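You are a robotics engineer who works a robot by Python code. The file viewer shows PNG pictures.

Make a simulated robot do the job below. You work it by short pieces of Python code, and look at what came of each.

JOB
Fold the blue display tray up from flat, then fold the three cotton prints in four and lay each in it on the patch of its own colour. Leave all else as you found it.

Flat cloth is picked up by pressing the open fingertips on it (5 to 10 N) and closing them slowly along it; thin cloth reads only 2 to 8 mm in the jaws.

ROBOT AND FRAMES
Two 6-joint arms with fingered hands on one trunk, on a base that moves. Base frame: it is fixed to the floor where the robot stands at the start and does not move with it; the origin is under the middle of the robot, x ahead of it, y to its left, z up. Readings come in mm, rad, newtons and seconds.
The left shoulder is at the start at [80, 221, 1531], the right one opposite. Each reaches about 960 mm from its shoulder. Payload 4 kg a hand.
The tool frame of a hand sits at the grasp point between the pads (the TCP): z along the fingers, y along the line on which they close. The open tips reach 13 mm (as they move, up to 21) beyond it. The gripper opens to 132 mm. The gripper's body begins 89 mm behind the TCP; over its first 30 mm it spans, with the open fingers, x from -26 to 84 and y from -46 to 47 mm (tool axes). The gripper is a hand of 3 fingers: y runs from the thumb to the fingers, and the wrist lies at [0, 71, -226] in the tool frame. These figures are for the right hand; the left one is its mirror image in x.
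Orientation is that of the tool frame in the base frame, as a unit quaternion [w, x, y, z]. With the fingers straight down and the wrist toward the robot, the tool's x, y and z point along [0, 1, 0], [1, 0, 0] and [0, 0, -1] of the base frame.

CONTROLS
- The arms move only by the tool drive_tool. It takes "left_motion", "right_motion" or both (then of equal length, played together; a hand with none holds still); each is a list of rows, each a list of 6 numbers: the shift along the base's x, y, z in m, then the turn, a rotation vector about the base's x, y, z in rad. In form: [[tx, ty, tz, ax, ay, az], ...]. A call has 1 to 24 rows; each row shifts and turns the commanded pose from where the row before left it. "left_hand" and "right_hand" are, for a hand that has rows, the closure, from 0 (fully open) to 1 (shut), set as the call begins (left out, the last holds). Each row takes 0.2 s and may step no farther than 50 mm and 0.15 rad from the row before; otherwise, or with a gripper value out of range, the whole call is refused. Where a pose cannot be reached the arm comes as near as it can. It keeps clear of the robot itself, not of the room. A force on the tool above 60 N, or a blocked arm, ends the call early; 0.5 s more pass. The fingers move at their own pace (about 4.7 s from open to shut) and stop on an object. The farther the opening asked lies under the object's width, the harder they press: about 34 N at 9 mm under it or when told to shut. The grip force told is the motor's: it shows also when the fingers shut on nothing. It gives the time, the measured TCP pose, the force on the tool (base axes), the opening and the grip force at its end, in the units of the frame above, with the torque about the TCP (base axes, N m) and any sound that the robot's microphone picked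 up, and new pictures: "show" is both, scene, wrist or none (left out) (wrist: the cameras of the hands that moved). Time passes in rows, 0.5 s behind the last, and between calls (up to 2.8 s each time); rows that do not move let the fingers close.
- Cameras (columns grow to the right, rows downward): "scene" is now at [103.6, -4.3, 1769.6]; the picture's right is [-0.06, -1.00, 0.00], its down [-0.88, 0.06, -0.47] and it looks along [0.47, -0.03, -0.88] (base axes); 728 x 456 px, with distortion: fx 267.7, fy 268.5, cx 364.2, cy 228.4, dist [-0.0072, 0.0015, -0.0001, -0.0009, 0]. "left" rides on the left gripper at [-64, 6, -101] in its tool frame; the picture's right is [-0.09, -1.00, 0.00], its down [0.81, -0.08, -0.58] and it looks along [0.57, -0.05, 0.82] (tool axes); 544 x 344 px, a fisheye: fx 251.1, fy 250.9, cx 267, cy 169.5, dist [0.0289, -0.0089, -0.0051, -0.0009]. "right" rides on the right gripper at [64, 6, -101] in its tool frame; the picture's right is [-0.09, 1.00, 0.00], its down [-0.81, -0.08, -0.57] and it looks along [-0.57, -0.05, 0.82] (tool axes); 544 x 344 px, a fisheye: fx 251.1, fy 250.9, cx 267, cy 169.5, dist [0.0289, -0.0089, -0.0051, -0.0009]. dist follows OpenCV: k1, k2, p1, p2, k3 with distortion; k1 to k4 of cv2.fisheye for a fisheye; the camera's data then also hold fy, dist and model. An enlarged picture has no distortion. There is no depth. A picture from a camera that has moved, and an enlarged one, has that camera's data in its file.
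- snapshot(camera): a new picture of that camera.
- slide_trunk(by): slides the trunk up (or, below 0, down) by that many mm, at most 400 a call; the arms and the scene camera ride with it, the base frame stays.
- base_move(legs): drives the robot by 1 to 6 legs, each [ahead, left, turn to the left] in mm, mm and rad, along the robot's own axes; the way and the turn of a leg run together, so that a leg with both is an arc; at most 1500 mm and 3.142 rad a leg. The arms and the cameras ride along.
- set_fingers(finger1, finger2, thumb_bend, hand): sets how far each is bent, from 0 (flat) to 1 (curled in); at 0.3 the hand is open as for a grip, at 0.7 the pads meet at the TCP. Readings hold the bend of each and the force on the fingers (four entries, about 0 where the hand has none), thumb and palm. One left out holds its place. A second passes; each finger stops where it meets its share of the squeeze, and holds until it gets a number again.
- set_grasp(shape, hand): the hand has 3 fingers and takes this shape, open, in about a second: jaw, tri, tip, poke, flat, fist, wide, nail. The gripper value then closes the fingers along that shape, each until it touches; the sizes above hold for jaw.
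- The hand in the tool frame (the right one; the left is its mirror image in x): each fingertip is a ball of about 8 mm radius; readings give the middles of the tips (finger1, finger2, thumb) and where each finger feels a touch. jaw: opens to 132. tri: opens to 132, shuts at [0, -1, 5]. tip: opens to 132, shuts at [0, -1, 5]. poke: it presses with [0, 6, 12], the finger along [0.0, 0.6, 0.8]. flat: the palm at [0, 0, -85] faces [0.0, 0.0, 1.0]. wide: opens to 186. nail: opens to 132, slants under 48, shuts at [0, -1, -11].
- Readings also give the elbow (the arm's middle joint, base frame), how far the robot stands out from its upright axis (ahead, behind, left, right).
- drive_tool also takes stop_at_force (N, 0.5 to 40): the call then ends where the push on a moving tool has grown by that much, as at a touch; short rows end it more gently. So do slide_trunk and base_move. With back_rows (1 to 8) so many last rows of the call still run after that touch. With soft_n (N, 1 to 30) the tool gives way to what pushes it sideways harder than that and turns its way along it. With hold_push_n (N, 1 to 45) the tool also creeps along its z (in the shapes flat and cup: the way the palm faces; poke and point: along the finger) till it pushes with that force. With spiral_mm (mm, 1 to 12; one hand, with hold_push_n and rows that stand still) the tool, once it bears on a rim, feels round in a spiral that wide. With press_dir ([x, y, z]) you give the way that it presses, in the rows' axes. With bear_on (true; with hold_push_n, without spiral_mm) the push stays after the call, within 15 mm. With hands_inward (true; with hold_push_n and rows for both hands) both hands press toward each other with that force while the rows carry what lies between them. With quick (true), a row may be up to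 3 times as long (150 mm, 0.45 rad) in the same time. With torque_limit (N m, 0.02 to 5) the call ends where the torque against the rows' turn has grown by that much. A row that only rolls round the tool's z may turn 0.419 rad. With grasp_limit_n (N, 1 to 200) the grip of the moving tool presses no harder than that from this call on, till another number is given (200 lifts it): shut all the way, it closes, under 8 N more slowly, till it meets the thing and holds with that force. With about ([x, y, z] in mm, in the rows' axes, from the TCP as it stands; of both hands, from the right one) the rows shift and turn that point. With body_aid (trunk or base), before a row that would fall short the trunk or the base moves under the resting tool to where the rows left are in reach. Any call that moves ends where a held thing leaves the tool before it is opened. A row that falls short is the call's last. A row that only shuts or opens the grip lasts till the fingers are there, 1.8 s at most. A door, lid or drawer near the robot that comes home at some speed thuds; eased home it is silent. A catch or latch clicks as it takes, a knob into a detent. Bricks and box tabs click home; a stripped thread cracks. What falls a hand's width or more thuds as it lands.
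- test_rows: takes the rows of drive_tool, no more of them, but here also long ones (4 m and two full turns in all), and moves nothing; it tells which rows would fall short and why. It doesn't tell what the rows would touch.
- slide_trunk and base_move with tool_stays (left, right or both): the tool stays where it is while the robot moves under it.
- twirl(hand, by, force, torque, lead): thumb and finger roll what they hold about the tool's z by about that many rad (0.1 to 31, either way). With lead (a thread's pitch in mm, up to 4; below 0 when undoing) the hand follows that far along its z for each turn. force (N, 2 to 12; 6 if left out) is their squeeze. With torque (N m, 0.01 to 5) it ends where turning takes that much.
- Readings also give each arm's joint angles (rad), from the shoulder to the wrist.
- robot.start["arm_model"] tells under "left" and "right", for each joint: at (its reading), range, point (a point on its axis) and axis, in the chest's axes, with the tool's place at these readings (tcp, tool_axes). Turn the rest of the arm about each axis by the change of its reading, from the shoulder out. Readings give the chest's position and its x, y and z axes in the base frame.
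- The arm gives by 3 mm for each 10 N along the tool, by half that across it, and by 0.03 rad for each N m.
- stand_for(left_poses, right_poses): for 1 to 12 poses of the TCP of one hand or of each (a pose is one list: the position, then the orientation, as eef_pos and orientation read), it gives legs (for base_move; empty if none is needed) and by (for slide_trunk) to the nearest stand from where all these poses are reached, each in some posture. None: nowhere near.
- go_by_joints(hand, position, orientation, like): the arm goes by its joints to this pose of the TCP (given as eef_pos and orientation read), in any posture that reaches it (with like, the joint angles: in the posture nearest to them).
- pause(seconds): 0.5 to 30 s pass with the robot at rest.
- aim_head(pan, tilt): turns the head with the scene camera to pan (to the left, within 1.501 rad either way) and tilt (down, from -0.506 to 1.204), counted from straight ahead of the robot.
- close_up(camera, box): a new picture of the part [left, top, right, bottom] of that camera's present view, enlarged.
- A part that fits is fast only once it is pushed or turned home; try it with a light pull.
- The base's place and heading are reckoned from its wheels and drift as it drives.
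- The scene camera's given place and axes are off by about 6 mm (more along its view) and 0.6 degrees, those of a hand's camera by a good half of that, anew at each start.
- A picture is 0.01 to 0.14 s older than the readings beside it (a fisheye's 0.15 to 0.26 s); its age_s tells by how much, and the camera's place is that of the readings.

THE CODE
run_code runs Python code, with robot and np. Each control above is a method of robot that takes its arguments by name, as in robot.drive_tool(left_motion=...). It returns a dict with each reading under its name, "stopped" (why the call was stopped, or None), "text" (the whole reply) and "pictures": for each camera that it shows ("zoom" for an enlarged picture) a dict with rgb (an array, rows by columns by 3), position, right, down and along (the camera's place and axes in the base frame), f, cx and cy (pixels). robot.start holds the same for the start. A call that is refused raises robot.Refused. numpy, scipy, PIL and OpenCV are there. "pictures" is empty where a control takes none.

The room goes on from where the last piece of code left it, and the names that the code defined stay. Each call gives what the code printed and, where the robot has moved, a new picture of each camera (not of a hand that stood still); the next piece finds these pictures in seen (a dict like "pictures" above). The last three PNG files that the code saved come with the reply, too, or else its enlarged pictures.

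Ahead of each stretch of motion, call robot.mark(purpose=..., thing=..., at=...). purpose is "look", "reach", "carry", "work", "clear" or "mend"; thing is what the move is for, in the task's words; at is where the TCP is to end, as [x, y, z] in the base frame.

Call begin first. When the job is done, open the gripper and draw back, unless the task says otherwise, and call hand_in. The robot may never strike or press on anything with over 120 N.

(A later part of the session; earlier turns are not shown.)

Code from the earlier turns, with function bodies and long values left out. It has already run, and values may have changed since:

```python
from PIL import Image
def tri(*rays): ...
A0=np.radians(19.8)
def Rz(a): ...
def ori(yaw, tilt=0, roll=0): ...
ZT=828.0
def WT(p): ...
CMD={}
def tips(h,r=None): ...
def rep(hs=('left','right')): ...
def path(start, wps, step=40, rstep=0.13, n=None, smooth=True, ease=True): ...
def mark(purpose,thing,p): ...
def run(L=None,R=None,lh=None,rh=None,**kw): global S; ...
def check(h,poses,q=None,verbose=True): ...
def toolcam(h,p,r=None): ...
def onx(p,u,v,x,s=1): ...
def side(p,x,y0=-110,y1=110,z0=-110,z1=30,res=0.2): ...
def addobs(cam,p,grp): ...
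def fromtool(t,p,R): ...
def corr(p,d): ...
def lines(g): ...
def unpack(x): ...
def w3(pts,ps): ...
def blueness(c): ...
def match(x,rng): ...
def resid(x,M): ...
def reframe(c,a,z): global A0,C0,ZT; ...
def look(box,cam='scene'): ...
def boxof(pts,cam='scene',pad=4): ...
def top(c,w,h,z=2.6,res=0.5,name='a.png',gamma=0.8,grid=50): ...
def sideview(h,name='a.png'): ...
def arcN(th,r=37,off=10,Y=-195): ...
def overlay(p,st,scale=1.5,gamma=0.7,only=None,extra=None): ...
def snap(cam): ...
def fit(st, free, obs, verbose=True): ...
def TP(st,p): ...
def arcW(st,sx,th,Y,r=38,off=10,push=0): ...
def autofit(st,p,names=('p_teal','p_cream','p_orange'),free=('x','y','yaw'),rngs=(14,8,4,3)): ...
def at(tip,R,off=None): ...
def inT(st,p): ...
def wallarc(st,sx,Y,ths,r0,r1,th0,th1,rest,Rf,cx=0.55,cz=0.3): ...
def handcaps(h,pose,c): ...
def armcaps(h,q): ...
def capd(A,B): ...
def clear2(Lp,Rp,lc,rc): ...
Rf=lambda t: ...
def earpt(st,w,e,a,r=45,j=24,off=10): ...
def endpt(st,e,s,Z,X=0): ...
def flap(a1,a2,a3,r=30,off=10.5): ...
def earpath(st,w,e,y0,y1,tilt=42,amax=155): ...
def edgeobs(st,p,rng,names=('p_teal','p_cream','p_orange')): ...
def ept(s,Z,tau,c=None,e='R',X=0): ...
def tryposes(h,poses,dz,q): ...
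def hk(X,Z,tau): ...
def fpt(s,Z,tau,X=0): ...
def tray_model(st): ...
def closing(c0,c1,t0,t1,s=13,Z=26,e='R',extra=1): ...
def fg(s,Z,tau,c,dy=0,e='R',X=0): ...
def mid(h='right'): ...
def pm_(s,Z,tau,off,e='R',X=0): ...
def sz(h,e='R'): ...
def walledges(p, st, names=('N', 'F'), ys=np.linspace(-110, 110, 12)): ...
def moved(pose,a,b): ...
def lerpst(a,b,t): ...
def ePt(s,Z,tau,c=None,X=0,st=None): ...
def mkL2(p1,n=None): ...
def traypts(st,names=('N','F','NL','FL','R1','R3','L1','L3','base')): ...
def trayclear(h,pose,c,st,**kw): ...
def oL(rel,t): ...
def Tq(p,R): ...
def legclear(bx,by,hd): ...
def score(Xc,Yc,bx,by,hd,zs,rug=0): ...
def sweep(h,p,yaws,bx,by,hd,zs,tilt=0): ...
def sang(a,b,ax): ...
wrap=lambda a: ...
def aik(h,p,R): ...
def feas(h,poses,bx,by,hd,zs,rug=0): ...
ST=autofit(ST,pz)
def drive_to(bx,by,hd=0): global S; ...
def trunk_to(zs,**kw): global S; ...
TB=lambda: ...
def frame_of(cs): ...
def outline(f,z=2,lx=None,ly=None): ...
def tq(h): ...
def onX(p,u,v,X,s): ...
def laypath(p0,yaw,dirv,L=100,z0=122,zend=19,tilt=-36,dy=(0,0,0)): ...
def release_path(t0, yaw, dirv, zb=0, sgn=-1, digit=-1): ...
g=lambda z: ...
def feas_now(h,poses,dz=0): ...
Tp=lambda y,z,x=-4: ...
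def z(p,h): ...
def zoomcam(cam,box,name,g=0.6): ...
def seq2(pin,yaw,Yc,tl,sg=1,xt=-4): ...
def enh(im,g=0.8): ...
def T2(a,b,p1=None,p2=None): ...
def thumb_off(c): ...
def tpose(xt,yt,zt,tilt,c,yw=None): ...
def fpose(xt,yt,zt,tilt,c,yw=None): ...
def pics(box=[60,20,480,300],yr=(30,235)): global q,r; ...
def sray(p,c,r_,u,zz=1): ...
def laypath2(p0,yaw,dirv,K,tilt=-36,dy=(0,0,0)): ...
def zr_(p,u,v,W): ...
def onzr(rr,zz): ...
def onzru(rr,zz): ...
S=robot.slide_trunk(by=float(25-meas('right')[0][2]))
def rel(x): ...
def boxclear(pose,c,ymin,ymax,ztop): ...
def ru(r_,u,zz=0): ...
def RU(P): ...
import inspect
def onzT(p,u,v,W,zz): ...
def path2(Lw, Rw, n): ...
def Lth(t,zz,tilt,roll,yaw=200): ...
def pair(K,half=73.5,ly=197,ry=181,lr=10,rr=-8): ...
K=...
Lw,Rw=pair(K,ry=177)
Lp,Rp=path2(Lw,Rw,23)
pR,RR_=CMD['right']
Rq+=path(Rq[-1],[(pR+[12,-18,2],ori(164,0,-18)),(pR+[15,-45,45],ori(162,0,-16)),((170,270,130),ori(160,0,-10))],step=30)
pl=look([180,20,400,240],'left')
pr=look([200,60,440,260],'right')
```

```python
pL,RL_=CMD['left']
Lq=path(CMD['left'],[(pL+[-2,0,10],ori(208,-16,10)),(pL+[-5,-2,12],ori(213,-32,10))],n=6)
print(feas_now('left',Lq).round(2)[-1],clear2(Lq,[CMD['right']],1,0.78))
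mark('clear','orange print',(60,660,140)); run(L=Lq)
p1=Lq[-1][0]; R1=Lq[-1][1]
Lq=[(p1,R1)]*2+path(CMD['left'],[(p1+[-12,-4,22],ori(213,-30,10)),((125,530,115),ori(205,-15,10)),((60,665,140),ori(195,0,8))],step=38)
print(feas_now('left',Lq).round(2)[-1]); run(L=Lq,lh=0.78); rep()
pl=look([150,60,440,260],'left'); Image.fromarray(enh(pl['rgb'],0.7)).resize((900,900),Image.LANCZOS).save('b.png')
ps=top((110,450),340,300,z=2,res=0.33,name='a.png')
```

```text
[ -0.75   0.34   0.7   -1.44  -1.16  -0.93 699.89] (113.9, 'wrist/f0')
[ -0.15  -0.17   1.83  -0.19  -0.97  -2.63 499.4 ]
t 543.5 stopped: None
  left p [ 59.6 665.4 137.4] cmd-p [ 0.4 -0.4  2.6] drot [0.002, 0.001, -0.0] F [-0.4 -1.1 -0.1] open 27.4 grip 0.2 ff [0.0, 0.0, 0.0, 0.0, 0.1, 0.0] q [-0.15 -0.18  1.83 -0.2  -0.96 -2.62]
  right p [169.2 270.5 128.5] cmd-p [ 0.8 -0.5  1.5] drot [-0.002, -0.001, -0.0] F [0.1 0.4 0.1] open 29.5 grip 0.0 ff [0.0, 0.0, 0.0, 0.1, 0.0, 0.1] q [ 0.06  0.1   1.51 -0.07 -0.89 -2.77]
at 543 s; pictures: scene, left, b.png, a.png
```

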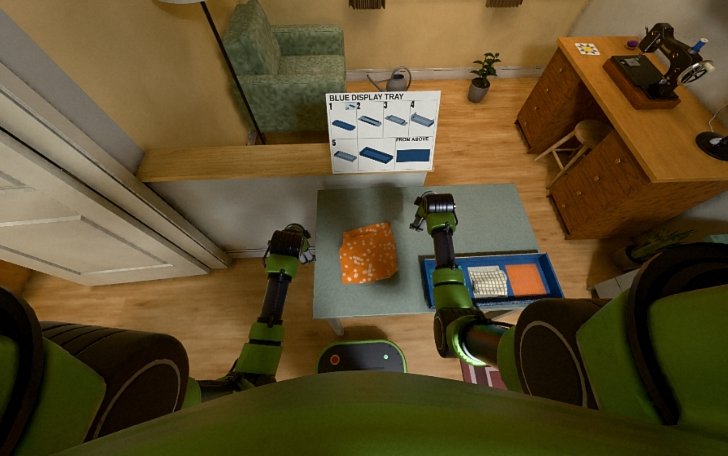

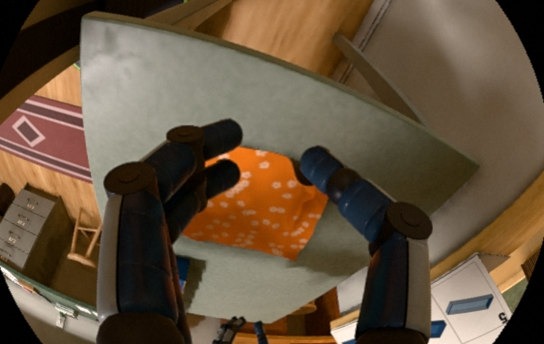

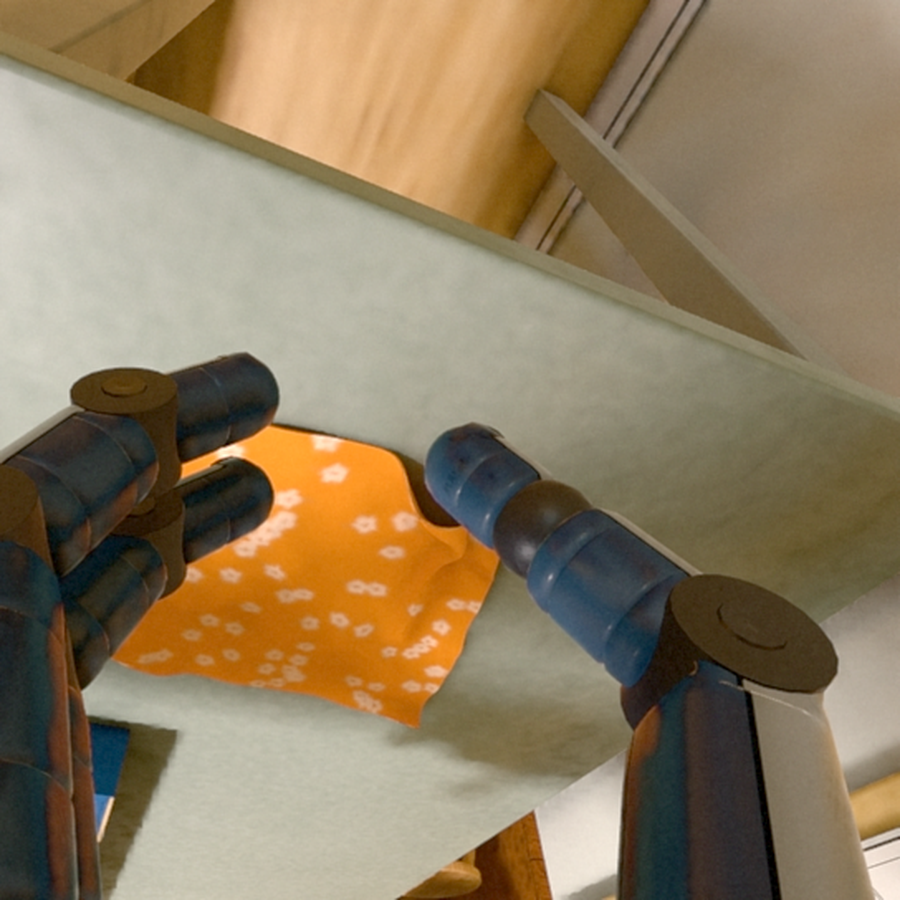

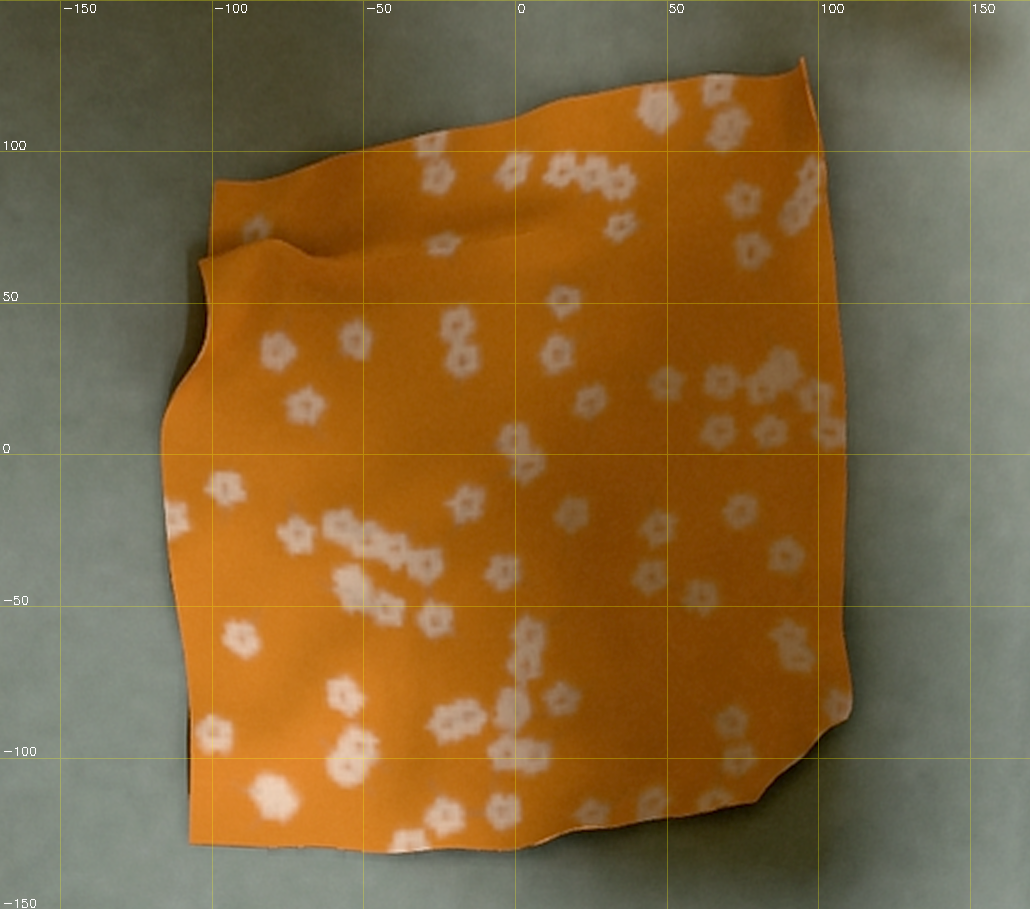

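```python
import linecache
cells={}
for i in range(1,400):
    L_=linecache.getlines('code%d'%i)
    if L_: cells[i]=''.join(L_)
print(len(cells),max(cells))
for i,c in cells.items():
    if 'mark(' in c and ('teal' in c or 'orange' in c or 'cream' in c) and i<250:
        ms=[ln.strip()[:110] for ln in c.split('\n') if 'mark(' in ln]
        print(i,ms)
```

```text
290 290
32 ["mark('work','blue display tray',pL+[3,-26,0])"]
115 ["mark('carry','blue display tray',Lp[5][0])"]
132 ["mark('reach','cream cotton print',(287,-96,14))"]
133 ["mark('reach','cream cotton print',hovR[0])"]
134 ["mark('work','cream cotton print',dn(-85,14)[0])"]
138 ["mark('clear','cream cotton print',Rp[-1][0])"]
139 ["mark('reach','cream cotton print',(200,-99,16))"]
140 ["mark('work','cream cotton print',g(16)[0])"]
142 ["mark('carry','cream cotton print',(-45,-48,21))"]
144 ["mark('carry','cream cotton print',Rp2[-1][0])"]
145 ["mark('clear','cream cotton print',Rp[-1][0])"]
146 ["mark('reach','teal cotton print',(287,202,14))"]
150 ["mark('reach','teal print',z(pR,13))"]
151 ["mark('work','teal print',z(pR,14))"]
153 ["mark('work','teal print',z(pR0,125))"]
155 ["mark('work','teal print',pr[-1][0])"]
157 ["mark('clear','teal print',R2[-1][0])"]
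160 ["mark('reach','teal print',z(pin,16))"]
163 ["mark('work','teal print',CMD['right'][0])"]
164 ["mark('carry','teal print',z(CMD['right'][0],225))"]
170 ["mark('carry','teal print',P3[-1][0])"]
172 ["mark('clear','teal print',RP[-1][0])"]
176 ["mark('mend','teal print',tpose(-3,120,12.5,16,.62)[0])"]
179 ["mark('mend','teal print',ps[-1][0])"]
180 ["mark('clear','teal print',pr[-1][0])"]
182 ["mark('mend','teal print',z(tgt,22))"]
186 ["mark('clear','teal print',pr[-1][0])"]
189 ["mark('reach','orange print',(289,419,14))"]
191 ["mark('reach','orange print',z(pR,14))"]
193 ["mark('work','orange print',z(pR,14))"]
194 ["mark('work','orange print',z(pR0,122))"]
197 ["mark('work','orange print',pr[-1][0])"]
199 ["mark('clear','orange print',R2[-1][0])"]
202 ["mark('reach','orange print',z(pin,15))"]
204 ["mark('work','orange print',CMD['right'][0])"]
206 ["mark('carry','orange print',z(CMD['right'][0],190))"]
208 ["mark('mend','orange print',z(CMD['right'][0],20))"]
209 ["mark('mend','orange print',pr[-1][0])"]
212 ["mark('mend','orange print',z(cR,15))"]
213 ["mark('mend','orange print',pr[-1][0])"]
215 ["mark('mend','orange print',pl[-1][0])"]
216 ["mark('reach','orange print',ru(25,8,15))"]
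217 ["mark('reach','orange print',z(pin,15))"]
218 ["mark('work','orange print',CMD['right'][0])"]
219 ["mark('carry','orange print',z(CMD['right'][0],190))"]
223 ["mark('carry','orange print',P4[-1][0])"]
228 ["mark('clear','orange print',R2[-1][0])"]
231 ["mark('mend','orange print',TP(ST,(-28,-135,27)))"]
234 ["mark('mend','orange print',G[0])"]
235 ["mark('mend','orange print',(100,390,20))"]
237 ["mark('mend','orange print',P5[-1][0])"]
245 ["mark('mend','orange print',z(G,13))"]
246 ["mark('mend','orange print',(74,510,58))"]
247 ["mark('mend','orange print',up[-1][0]); run(L=up); rep()"]
at 543 s; pictures: none, as the robot has not moved
```

```python
ps=look(boxof([(-30,410,0),(60,410,0),(60,310,0),(-30,310,0)],pad=1)); Image.fromarray(enh(ps['rgb'],0.7)).resize((1456,906),Image.LANCZOS).save('a.png')
pr=look([385,55,480,140],'right'); Image.fromarray(enh(pr['rgb'],0.7)).resize((900,900),Image.LANCZOS).save('c.png')
```

```text
at 543 s; pictures: a.png, c.png
```

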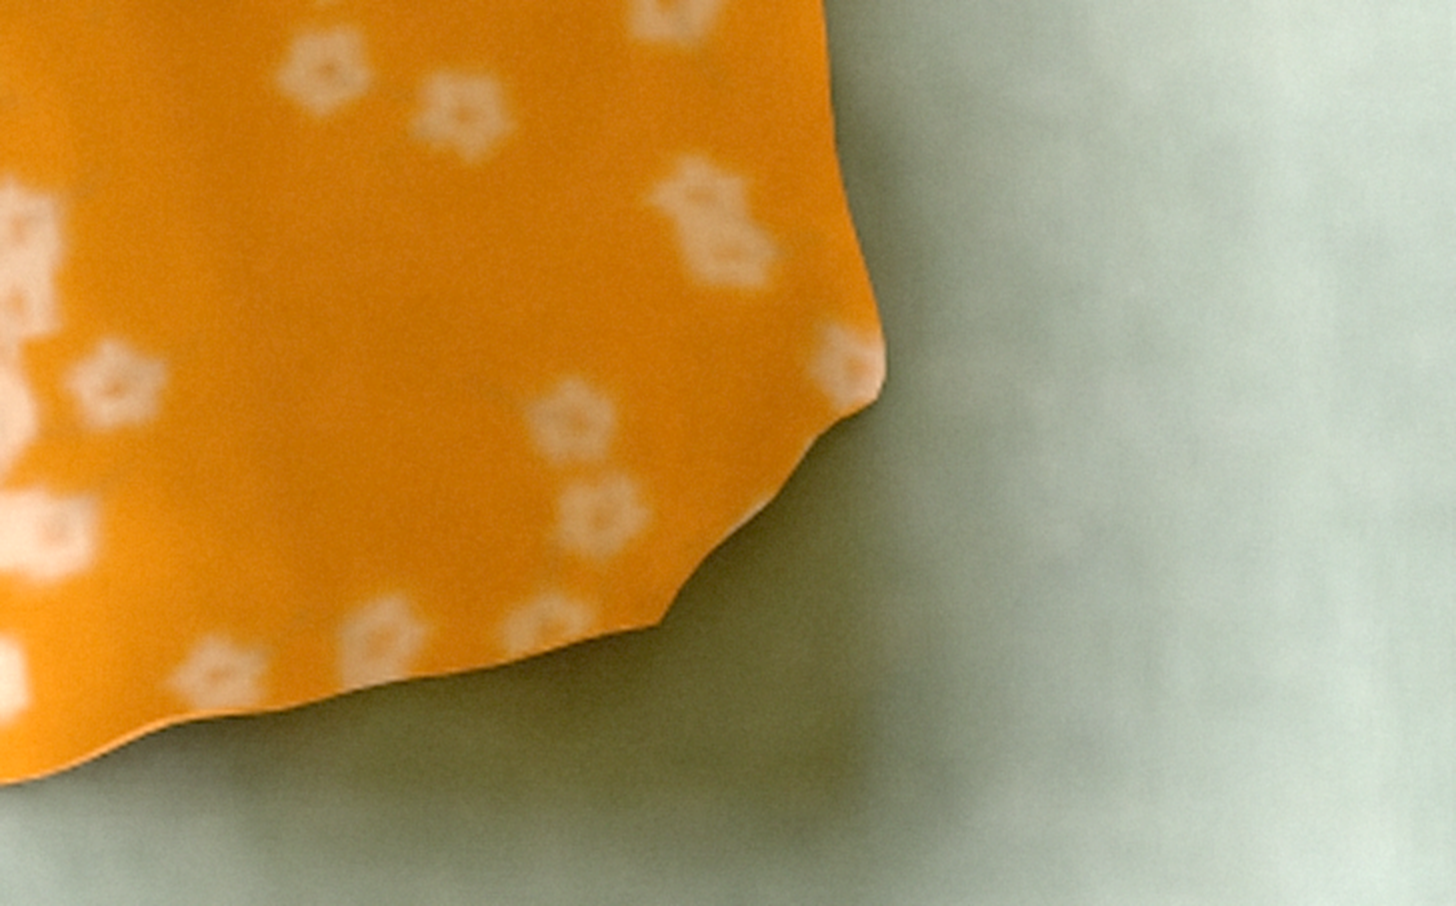

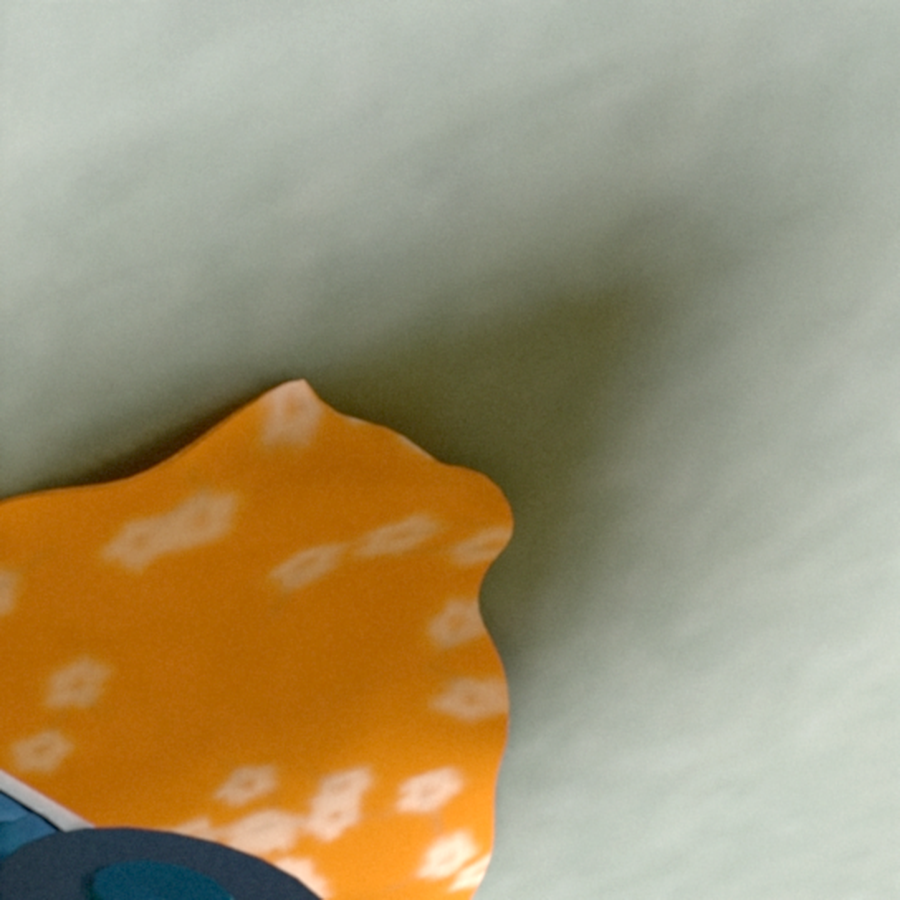

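```python
for k,(a,b) in {'endR':((303,380),(882,385)),'flR':((292,415),(850,368)),'mid':((410,440),(765,505)),'endN':((505,495),(660,625)),'f_a':((398,537),(603,515)),'f_b':((308,567),(572,422)),'f_c':((482,545),(548,625)),'f_d':((205,517),(735,250)),'f_e':((455,622),(385,637)),'f_f':((470,698),(222,675))}.items():
    x,e=tri(zr_(pr,*a,900),zr_(ps,*b,1456)); print(k,WT(x).round(1),e)
```

```text
endR [ 23.5 340.2   4.9] [0.4, 0.4]
flR [ 25.6 344.5   6.8] [0.8, 0.8]
mid [  7.7 357.    9. ] [0.6, 0.6]
endN [ -7.3 372.4  12.6] [1.5, 1.5]
f_a [  7.5 377.    9. ] [0.8, 0.8]
f_b [ 20.6 379.3   5.8] [0.7, 0.7]
f_c [ -6.4 385.1   9.9] [0.6, 0.6]
f_d [ 40.5 357.2   9.2] [0.4, 0.4]
f_e [ -6.  404.7   7. ] [0.6, 0.6]
f_f [-10.3 425.    8.8] [0.7, 0.7]
at 543 s; pictures: none, as the robot has not moved
```

```python
nv=np.array([np.cos(np.radians(44)),np.sin(np.radians(44)),0]); C0=np.array([8,356.5,0]); cR=0.825
G=C0+nv*10; RR=ori(44,0)
Rp=path(CMD['right'],[((80,315,105),ori(100,0,-3)),((22,357,55),ori(55,0,0)),(z(G,19),RR)],step=38,rstep=0.14)
print(len(Rp),feas_now('right',Rp).round(2)[[4,9,-1]],min(trayclear('right',p_,cR,ST) if np.isscalar(trayclear('right',p_,cR,ST)) else 99 for p_ in Rp))
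mark('mend','orange print',z(G,14)); run(R=Rp,rh=cR)
run(R=[(z(G,15),RR),(z(G,8),RR)],stop_at_force=4); print(tips('right').round(1))
pr=look([170,40,380,220],'right'); Image.fromarray(enh(pr['rgb'],0.7)).resize((900,900),Image.LANCZOS).save('c.png')
```

```text
16 [[ -1.77   0.91   0.21  -0.33  -1.73  -0.32 764.7 ]
 [ -1.76   0.93   0.21   0.14  -1.82   0.25 829.12]
 [ -1.74   0.86   0.21   0.56  -1.52   0.81 881.72]] 99
right n 16 err [155.18   0.09] margin [0.09 1.34 0.38 2.22 0.07 2.13] min|q5| 1.59 end [-1.74  0.75  0.43  0.47 -1.59  0.87]
Traceback (most recent call last):
  File "code294", line 5, in <module>
    mark('mend','orange print',z(G,14)); run(R=Rp,rh=cR)
                                         ~~~^^^^^^^^^^^^
  File "code13", line 18, in run
    if x and not check(h,x,verbose=False): raise Halt('model says out of reach: '+h)
                                           ^^^^^^^^^^^^^^^^^^^^^^^^^^^^^^^^^^^^^^^^^
Halt: model says out of reach: right
at 543 s; pictures: none, as the robot has not moved
```

```python
a_=np.array(S['right_eef_pos'])-Rz(A0)@np.array([169.2,270.5,128.5]); b_=np.array(S['left_eef_pos'])-Rz(A0)@np.array([59.6,665.4,137.4])
print(a_,b_,ZT)
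C0=((a_+b_)/2)[:2]; rep()
gl=set()
for n_ in ['TW','WT','run','check','feas_now','top','look','boxof','clear2','handcaps','armcaps','qs','ori','at','mark','meas','tips','force','sync','chest','aik','ik','fk','corr','trayclear','boxclear','tpose','overlay','trunk_to','ortho','release_path','laypath','path','path2','capd','q0of','torows']:
    f_=globals()[n_]
    def names(co):
        s=set(co.co_names)
        for k in co.co_consts:
            if hasattr(k,'co_names'): s|=names(k)
        return s
    gl|={x for x in names(f_.__code__) if x in globals() and not callable(globals()[x]) and not inspect.ismodule(globals()[x])}
print(sorted(gl))
```

```text
[701.08  -5.57 820.  ] [701.04  -5.53 820.  ] 820.0
t 543.5 stopped: None
  left p [ 59.6 665.4 137.4] cmd-p [ 0.4 -0.4  2.6] drot [0.002, 0.001, -0.0] F [-0.4 -1.1 -0.1] open 27.4 grip 0.2 ff [0.0, 0.0, 0.0, 0.0, 0.1, 0.0] q [-0.15 -0.18  1.83 -0.2  -0.96 -2.62]
  right p [169.2 270.5 128.5] cmd-p [ 0.8 -0.5  1.5] drot [-0.002, -0.001, -0.0] F [0.1 0.4 0.1] open 29.5 grip 0.0 ff [0.0, 0.0, 0.0, 0.1, 0.0, 0.1] q [ 0.06  0.1   1.51 -0.07 -0.89 -2.77]
['A0', 'ARM', 'C0', 'CAL', 'CMD', 'DOWN', 'JI', 'S', 'ST', 'T', 'THUMB', 'ZT', 'q', 'robot', 'y0']
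at 543 s; pictures: none, as the robot has not moved
```

```python
nv=np.array([np.cos(np.radians(44)),np.sin(np.radians(44)),0]); CR=np.array([8,356.5,0]); cR=0.825
G=CR+nv*10; RR=ori(44,0)
Rp=path(CMD['right'],[((80,315,105),ori(100,0,-3)),((22,357,55),ori(55,0,0)),(z(G,19),RR)],step=38,rstep=0.14)
print(len(Rp),feas_now('right',Rp).round(2)[[4,9,-1]],[trayclear('right',p_,cR,ST) for p_ in Rp[6::3]])
mark('mend','orange print',z(G,14)); run(R=Rp,rh=cR)
run(R=[(z(G,15),RR),(z(G,8),RR)],stop_at_force=4); print(tips('right').round(1))
pr=look([170,40,380,220],'right'); Image.fromarray(enh(pr['rgb'],0.7)).resize((900,900),Image.LANCZOS).save('c.png')
```

```text
16 [[ -0.13   0.03   1.56  -0.59  -1.22  -1.91 563.15]
 [ -0.29   0.07   1.45  -0.67  -1.72  -1.25 588.12]
 [ -0.31   0.18   1.08  -0.3   -1.89  -0.45 654.51]] [(82.9, 't2/L1'), (70.2, 't2/L1'), (77.7, 't1/L1'), (78.7, 't0/L1')]
STOPPED stopped in row 2 (right hand): the force on the tool changed by as much as was asked; the commanded pose now lies on the row's line, as far along as the tool got
[[ 20.  385.3  10.4]
 [ 36.7 368.7  10.2]
 [  1.6 348.4  11.8]]
at 549 s; pictures: scene, right, c.png
```

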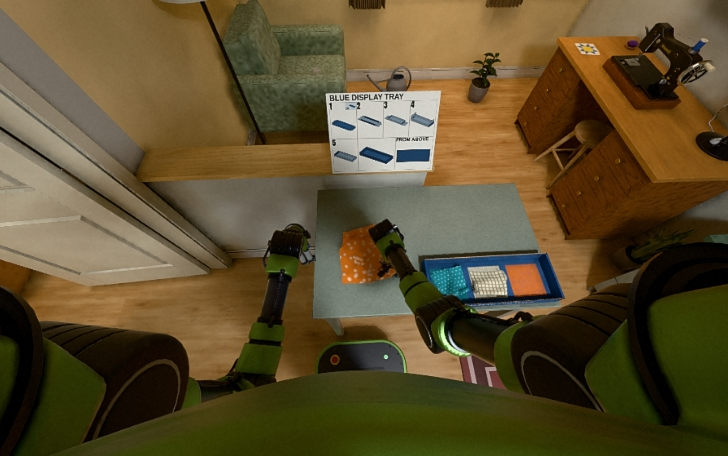

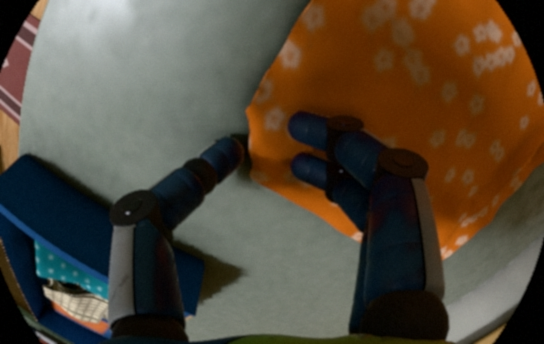

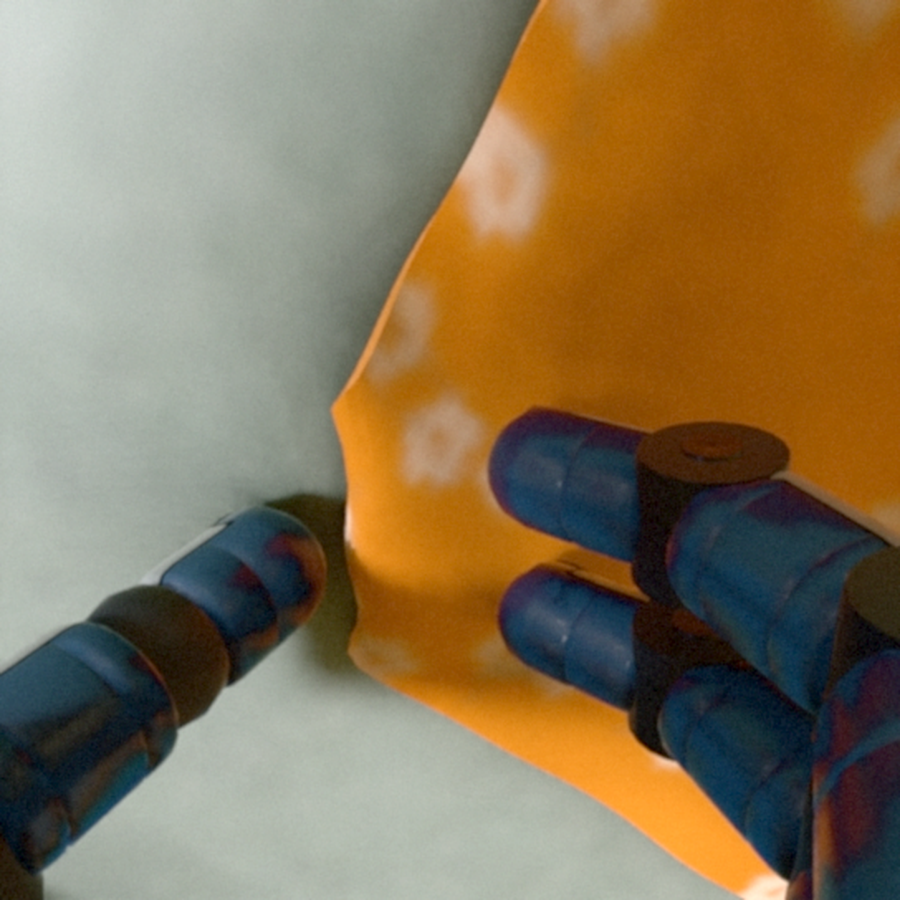

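```python
p0=CMD['right'][0]; R3=ori(44,3.5)
run(R=[(p0+[0,0,-1],R3)]*2,hold_push_n=5); print(tips('right').round(1))
run(R=[CMD['right']]*7,rh=1,hold_push_n=5,grasp_limit_n=20); rep(('right',))
p1=z(CMD['right'][0],0)
Rp=path(CMD['right'],[(z(p1+nv*4,34),R3),(z(p1+nv*22,56),ori(46,4)),(z(p1+nv*52,60),ori(48,6)),(z(p1+nv*80,44),ori(50,4)),(z(p1+nv*96,28),ori(50,2))],step=16)
print(feas_now('right',Rp).round(2)[[3,6,-1]])
run(R=Rp); rep(('right',))
pr=look([120,20,380,240],'right'); Image.fromarray(enh(pr['rgb'],0.7)).resize((900,900),Image.LANCZOS).save('c.png')
ps=top((50,400),200,180,z=4,res=0.22,name='a.png')
```

```text
[[ 21.5 385.   11.1]
 [ 37.5 368.   10.8]
 [  0.3 349.5  11.1]]
t 552.9 stopped: None
  >> left_mean force: [-0.17, -0.88, -0.33]
  >> right_mean force: [0.53, -0.53, 4.9]
  right p [ 15.3 363.6  16.7] cmd-p [0. 0. 0.] drot [0.0, 0.0, 0.0] F [-0.2 -0.8  4.5] open 0.0 grip 19.9 ff [0.0, 0.0, 0.0, 0.0, 2.1, 0.0] q [-0.3   0.12  1.16 -0.28 -1.85 -0.46]
[[ -0.33   0.15   1.24  -0.29  -1.95  -0.51 627.46]
 [ -0.37   0.27   1.08  -0.29  -1.89  -0.5  654.69]
 [ -0.4    0.45   0.7   -0.29  -1.76  -0.44 699.26]]
t 555.3 stopped: None
  right p [ 84.  430.2  26. ] cmd-p [0.3 0.1 2. ] drot [0.003, 0.001, -0.001] F [0.  0.  0.5] open 0.0 grip 20.1 ff [0.0, 0.1, 0.0, 0.0, 0.1, 0.0] q [-0.41  0.43  0.74 -0.29 -1.77 -0.44]
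at 555 s; pictures: scene, right, c.png, a.png
```

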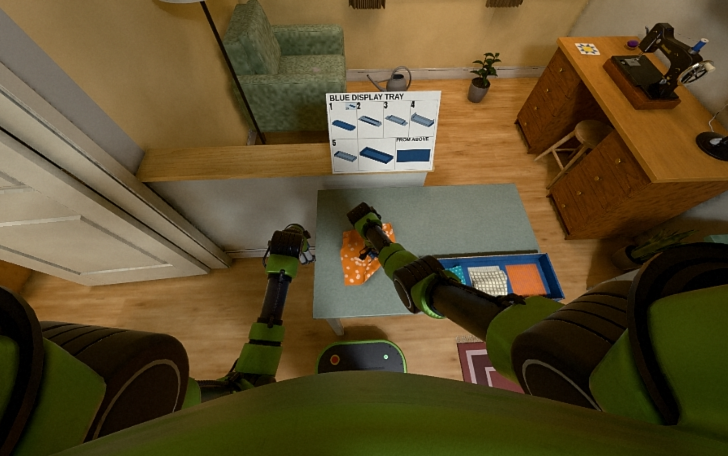

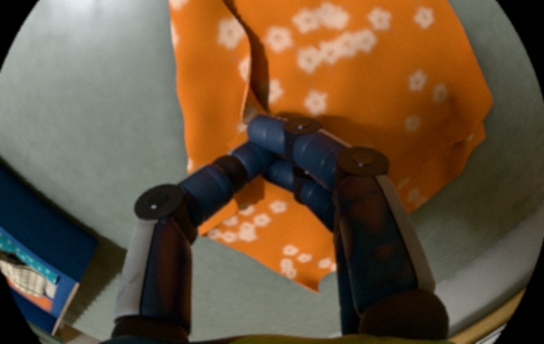

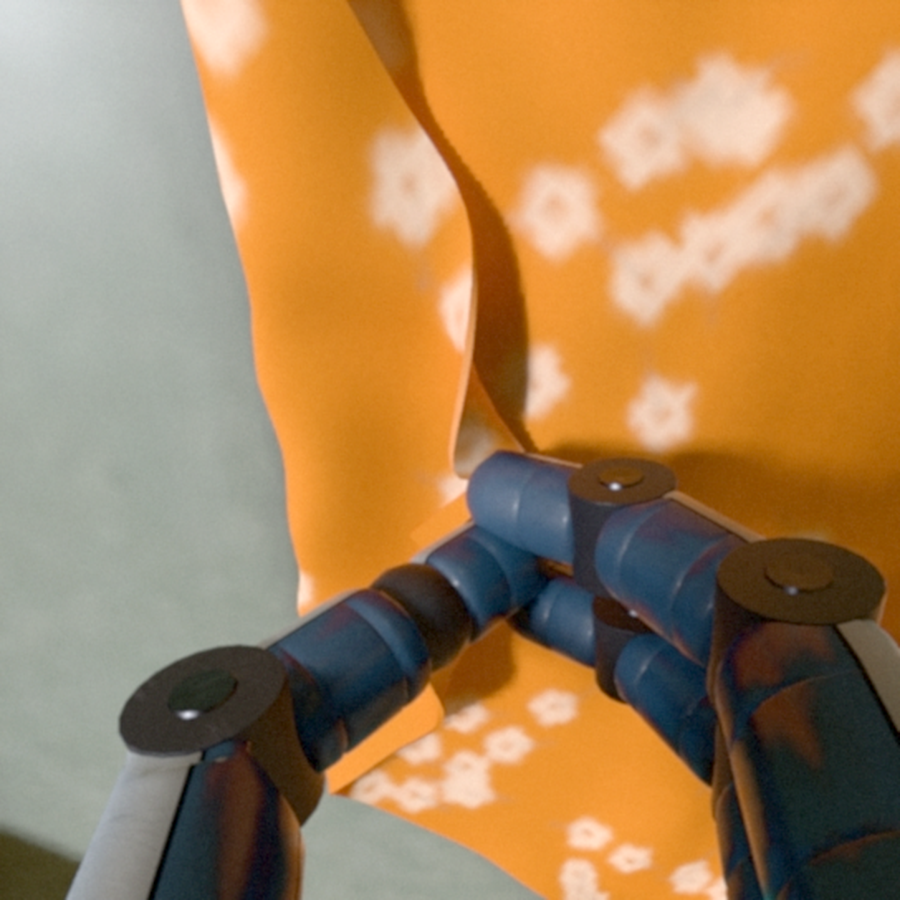

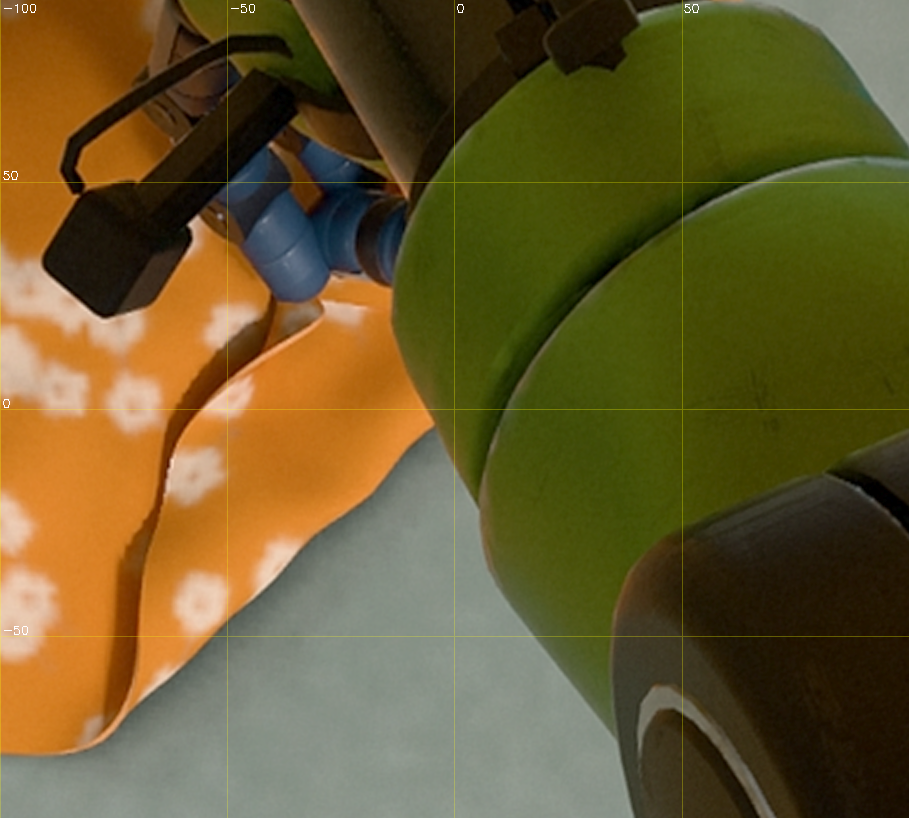

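```python
p1,R1=CMD['right']
Rq=[(p1+nv*1+[0,0,-3],R1),(p1+nv*3+[0,0,-4],R1),(p1+nv*4+[0,0,-3],R1),(p1+nv*3+[0,0,4],R1),(p1-nv*3+[0,0,18],ori(52,4)),(p1-nv*10+[0,0,30],ori(54,5))]
run(R=Rq,rh=0.8); rep(('right',))
pr=look([170,20,380,200],'right'); Image.fromarray(enh(pr['rgb'],0.8)).resize((900,900),Image.LANCZOS).save('c.png')
pl=look([170,170,270,260],'left'); Image.fromarray(enh(pl['rgb'],0.8)).resize((900,900),Image.LANCZOS).save('b.png')
ps=top((50,400),200,180,z=4,res=0.22,name='a.png')
```

```text
t 557.1 stopped: None
  right p [ 76.1 423.6  56.2] cmd-p [ 1.1 -0.3  1.8] drot [-0.001, -0.003, -0.002] F [-0.4 -0.2 -0.4] open 25.2 grip 0.0 ff [0.0, 0.0, 0.1, 0.0, 0.0, 0.0] q [-0.39  0.29  1.06 -0.32 -1.88 -0.56]
at 557 s; pictures: scene, right, c.png, b.png, a.png
```

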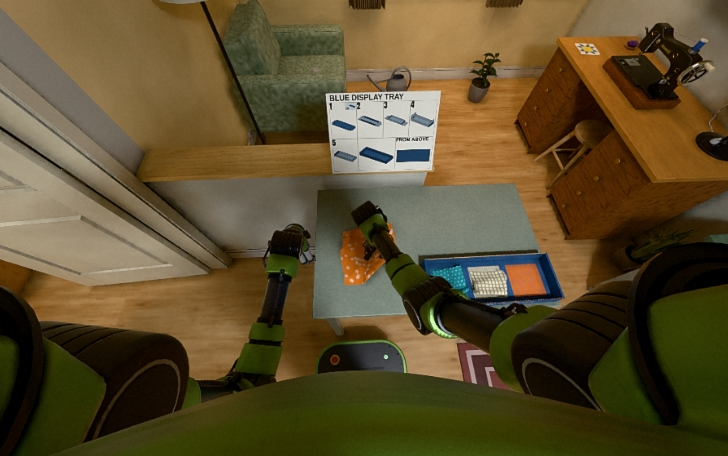

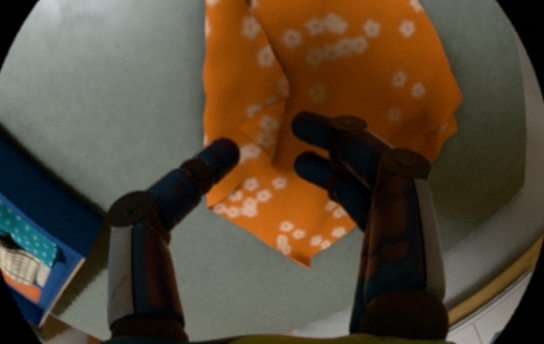

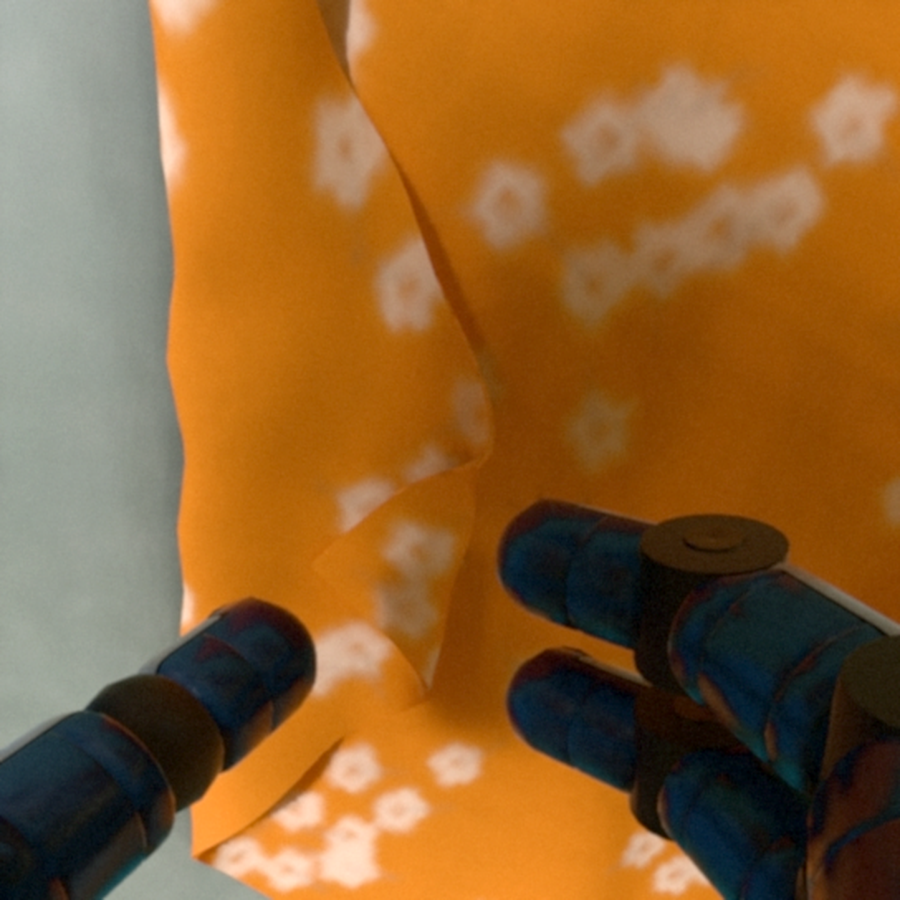

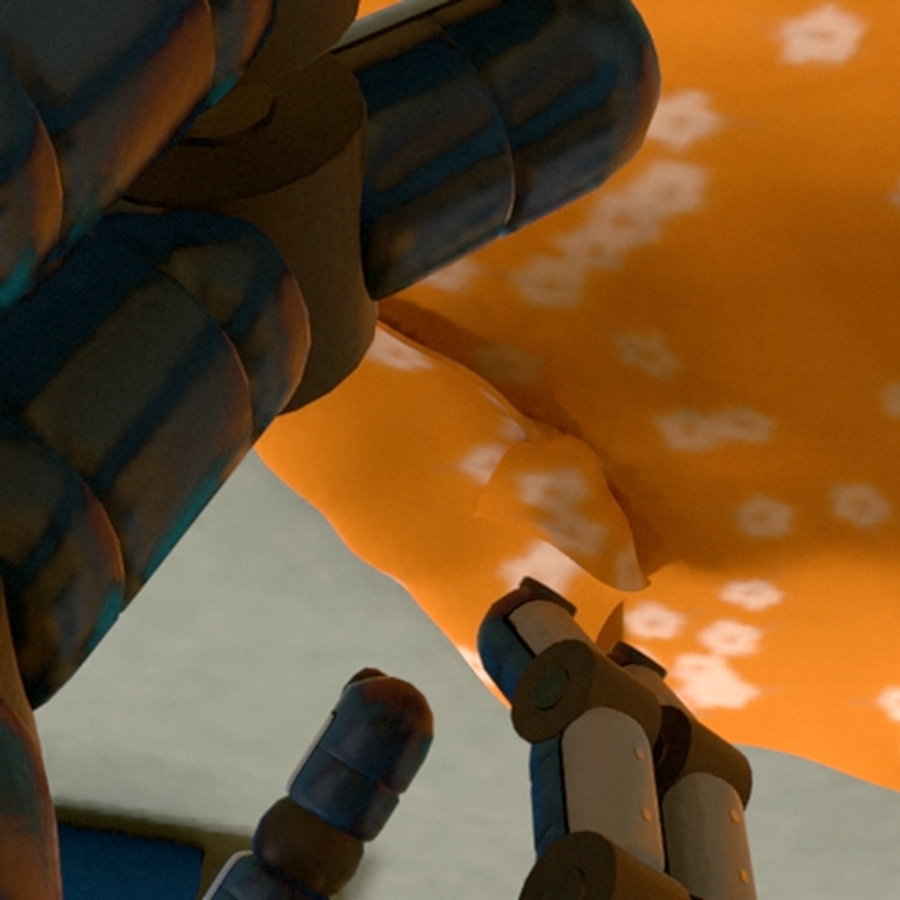

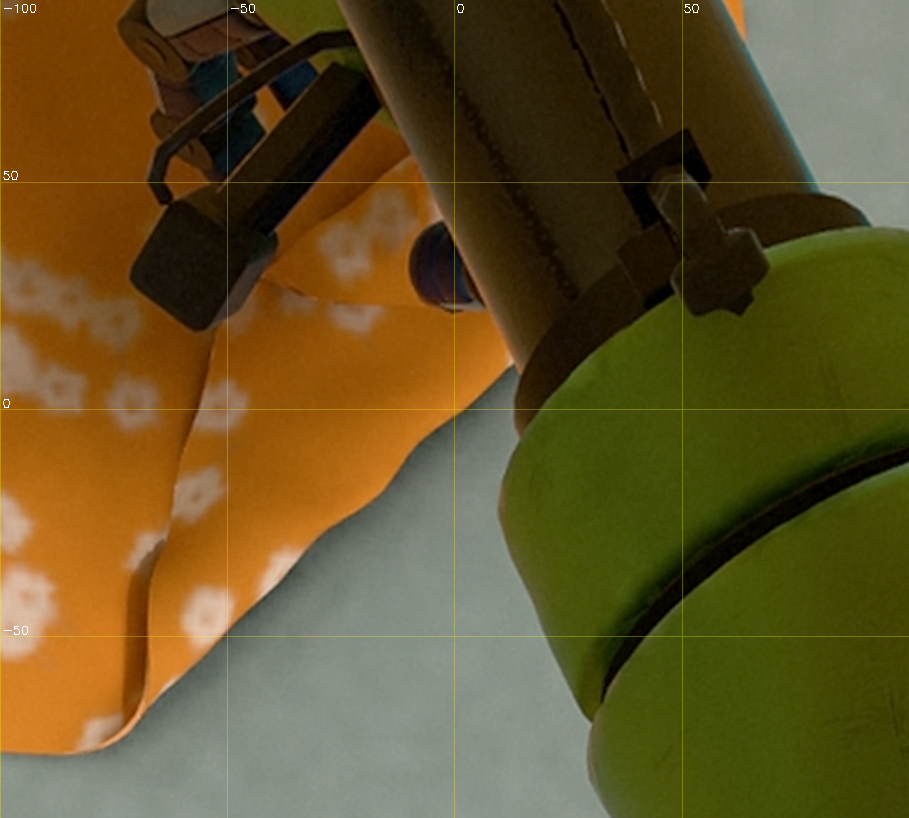

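```python
FP={}
for k,(a,b) in {'tip':((313,568),(474,513)),'endB':((428,692),(650,586)),'f1':((415,548),(552,489)),'f2':((403,607),(572,535)),'endA':((480,465),(545,432))}.items():
    x,e=tri(zr_(pr,*a,900),zr_(pl,*b,900)); FP[k]=WT(x); print(k,WT(x).round(1),e)
ps=top((170,520),160,140,z=2,res=0.2,name='a.png')
```

```text
tip [ 73.2 405.4   3.1] [0.6, 0.6]
endB [107.5 404.9   9.9] [0.4, 0.4]
f1 [ 83.4 422.7   6. ] [0.3, 0.3]
f2 [ 89.9 413.7   8.5] [0.2, 0.2]
endA [ 77.9 442.    8.4] [0.3, 0.3]
at 557 s; pictures: a.png
```

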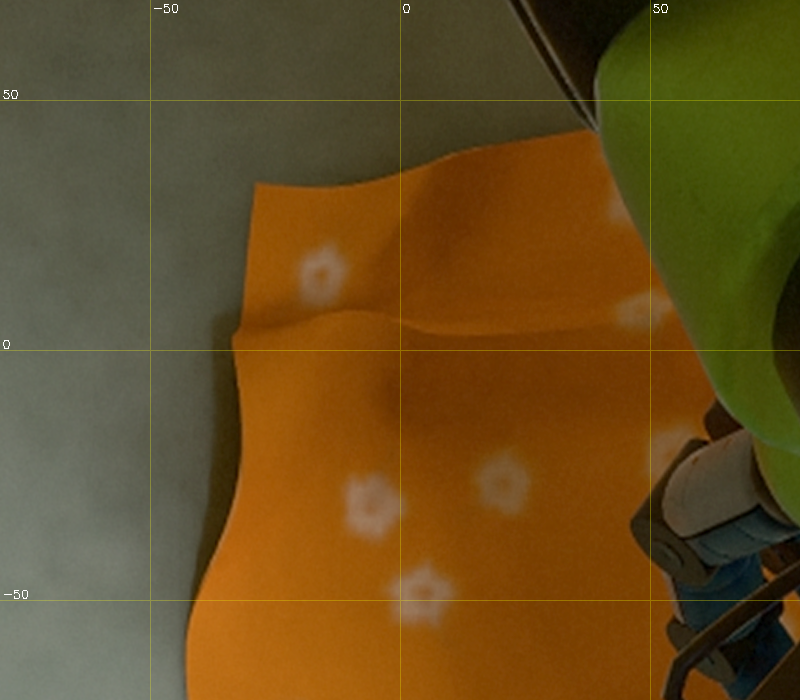

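```python
cR=0.75; cL=0.66
tR=np.array([81.,413,0]); dR=np.array([-87.,-70,0]); dR/=np.linalg.norm(dR)
def Rth(t,zz,tilt=16,yaw=55,roll=0): return at(z(t,zz),ori(yaw,tilt,roll),thumb_off(cR))
tL=np.array([191.,537,0])
for yw,tl,rl in [(200,20,15),(200,20,25),(190,18,22),(180,15,20),(215,18,25)]:
    Lx=at(z(tL,9.5),ori(yw,tl,rl),thumb_off(cL)); Lx2=at(z(tL+[16,4,0],9.5),ori(yw,tl,rl),thumb_off(cL))
    print(yw,tl,rl,feas_now('left',[Lx,Lx2]).round(2).tolist(),clear2([Lx],[Rth(tR,12)],cL,cR),clear2([Lx],[CMD['right']],cL,cR))
print(feas_now('right',[Rth(tR,12),Rth(tR+dR*105,9.5)]).round(2))
```

```text
200 20 15 [[-0.27, 0.49, 0.62, -0.0, -0.68, -2.48, 706.34], [-0.25, 0.6, 0.43, 0.01, -0.6, -2.5, 716.66]] (39.0, 'f0/f0') (24.5, 'wrist/wrist')
200 20 25 [[-0.2, 0.43, 0.68, 0.29, -0.6, -2.71, 701.25], [-0.19, 0.51, 0.54, 0.33, -0.54, -2.77, 711.55]] (46.2, 'f1/f0') (53.1, 'wrist/wrist')
190 18 22 [[-0.21, 0.47, 0.62, 0.32, -0.61, -2.9, 705.96], [-0.19, 0.57, 0.44, 0.38, -0.54, -2.98, 716.39]] (51.7, 'f1/f0') (48.7, 'wrist/wrist')
180 15 20 [[-0.21, 0.48, 0.6, 0.38, -0.61, -3.11, 707.19], [-0.2, 0.59, 0.41, 0.45, -0.54, 3.08, 717.65]] (58.9, 'f1/f0') (45.0, 'wrist/wrist')
215 18 25 [[-0.26, 0.32, 0.84, -0.06, -0.6, -2.14, 685.8], [-0.24, 0.39, 0.75, -0.05, -0.56, -2.17, 695.52]] (31.1, 'f0/f0') (27.9, 'wrist/wrist')
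[[ -0.34   0.28   0.98  -0.24  -1.61  -0.59 668.07]
 [ -0.25  -0.01   1.35  -0.27  -1.66  -0.69 607.98]]
at 557 s; pictures: none, as the robot has not moved
```

```python
def Lth2(t,zz): return at(z(t,zz),ori(208,16,25),thumb_off(cL))
Lp=path(CMD['left'],[((140,590,95),ori(204,10,20)),Lth2(tL,40),Lth2(tL,13.5)],step=34)
Rp=path(CMD['right'],[Rth(tR,34,12),Rth(tR,19)],n=len(Lp))
print(len(Lp),clear2(Lp,Rp,cL,cR),feas_now('left',Lp).round(2)[-1])
mark('mend','orange print',Rp[-1][0]); run(L=Lp,R=Rp,lh=cL,rh=cR)
run(L=[CMD['left']]*5,R=[CMD['right']]*5,hold_push_n=4); rep(); print(tips('left').round(1),tips('right').round(1))
pr=look([150,20,380,220],'right'); Image.fromarray(enh(pr['rgb'],0.8)).resize((900,900),Image.LANCZOS).save('c.png')
pl=look([170,40,400,240],'left'); Image.fromarray(enh(pl['rgb'],0.8)).resize((900,900),Image.LANCZOS).save('b.png')
```

```text
8 (33.6, 'f1/f0') [ -0.25   0.32   0.86   0.02  -0.58  -2.33 683.9 ]
t 560.9 stopped: None
  >> left_mean force: [-0.86, -2.82, 5.19]
  >> right_mean force: [0.13, 0.45, 0.73]
  left p [163.2 528.5  22.2] cmd-p [0. 0. 0.] drot [0.0, 0.0, 0.0] F [-3.  -1.9  6.8] open 43.7 grip 0.1 ff [0.1, 0.0, 0.0, 0.0, 5.2, 0.0] q [-0.25  0.3   0.88  0.01 -0.58 -2.32]
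  right p [ 94.1 433.   22.8] cmd-p [0. 0. 0.] drot [0.0, 0.0, 0.0] F [0.3 0.5 2.1] open 32.4 grip 0.0 ff [0.0, 0.1, 0.0, 0.1, 0.0, 0.0] q [-0.35  0.27  1.   -0.24 -1.62 -0.58]
[[131.4 525.4  19.5]
 [141.  505.2  30. ]
 [190.1 536.3  10.8]] [[ 98.6 460.2  24.5]
 [117.7 446.2  23.9]
 [ 81.4 414.2  12. ]]
at 561 s; pictures: scene, right, left, c.png, b.png
```

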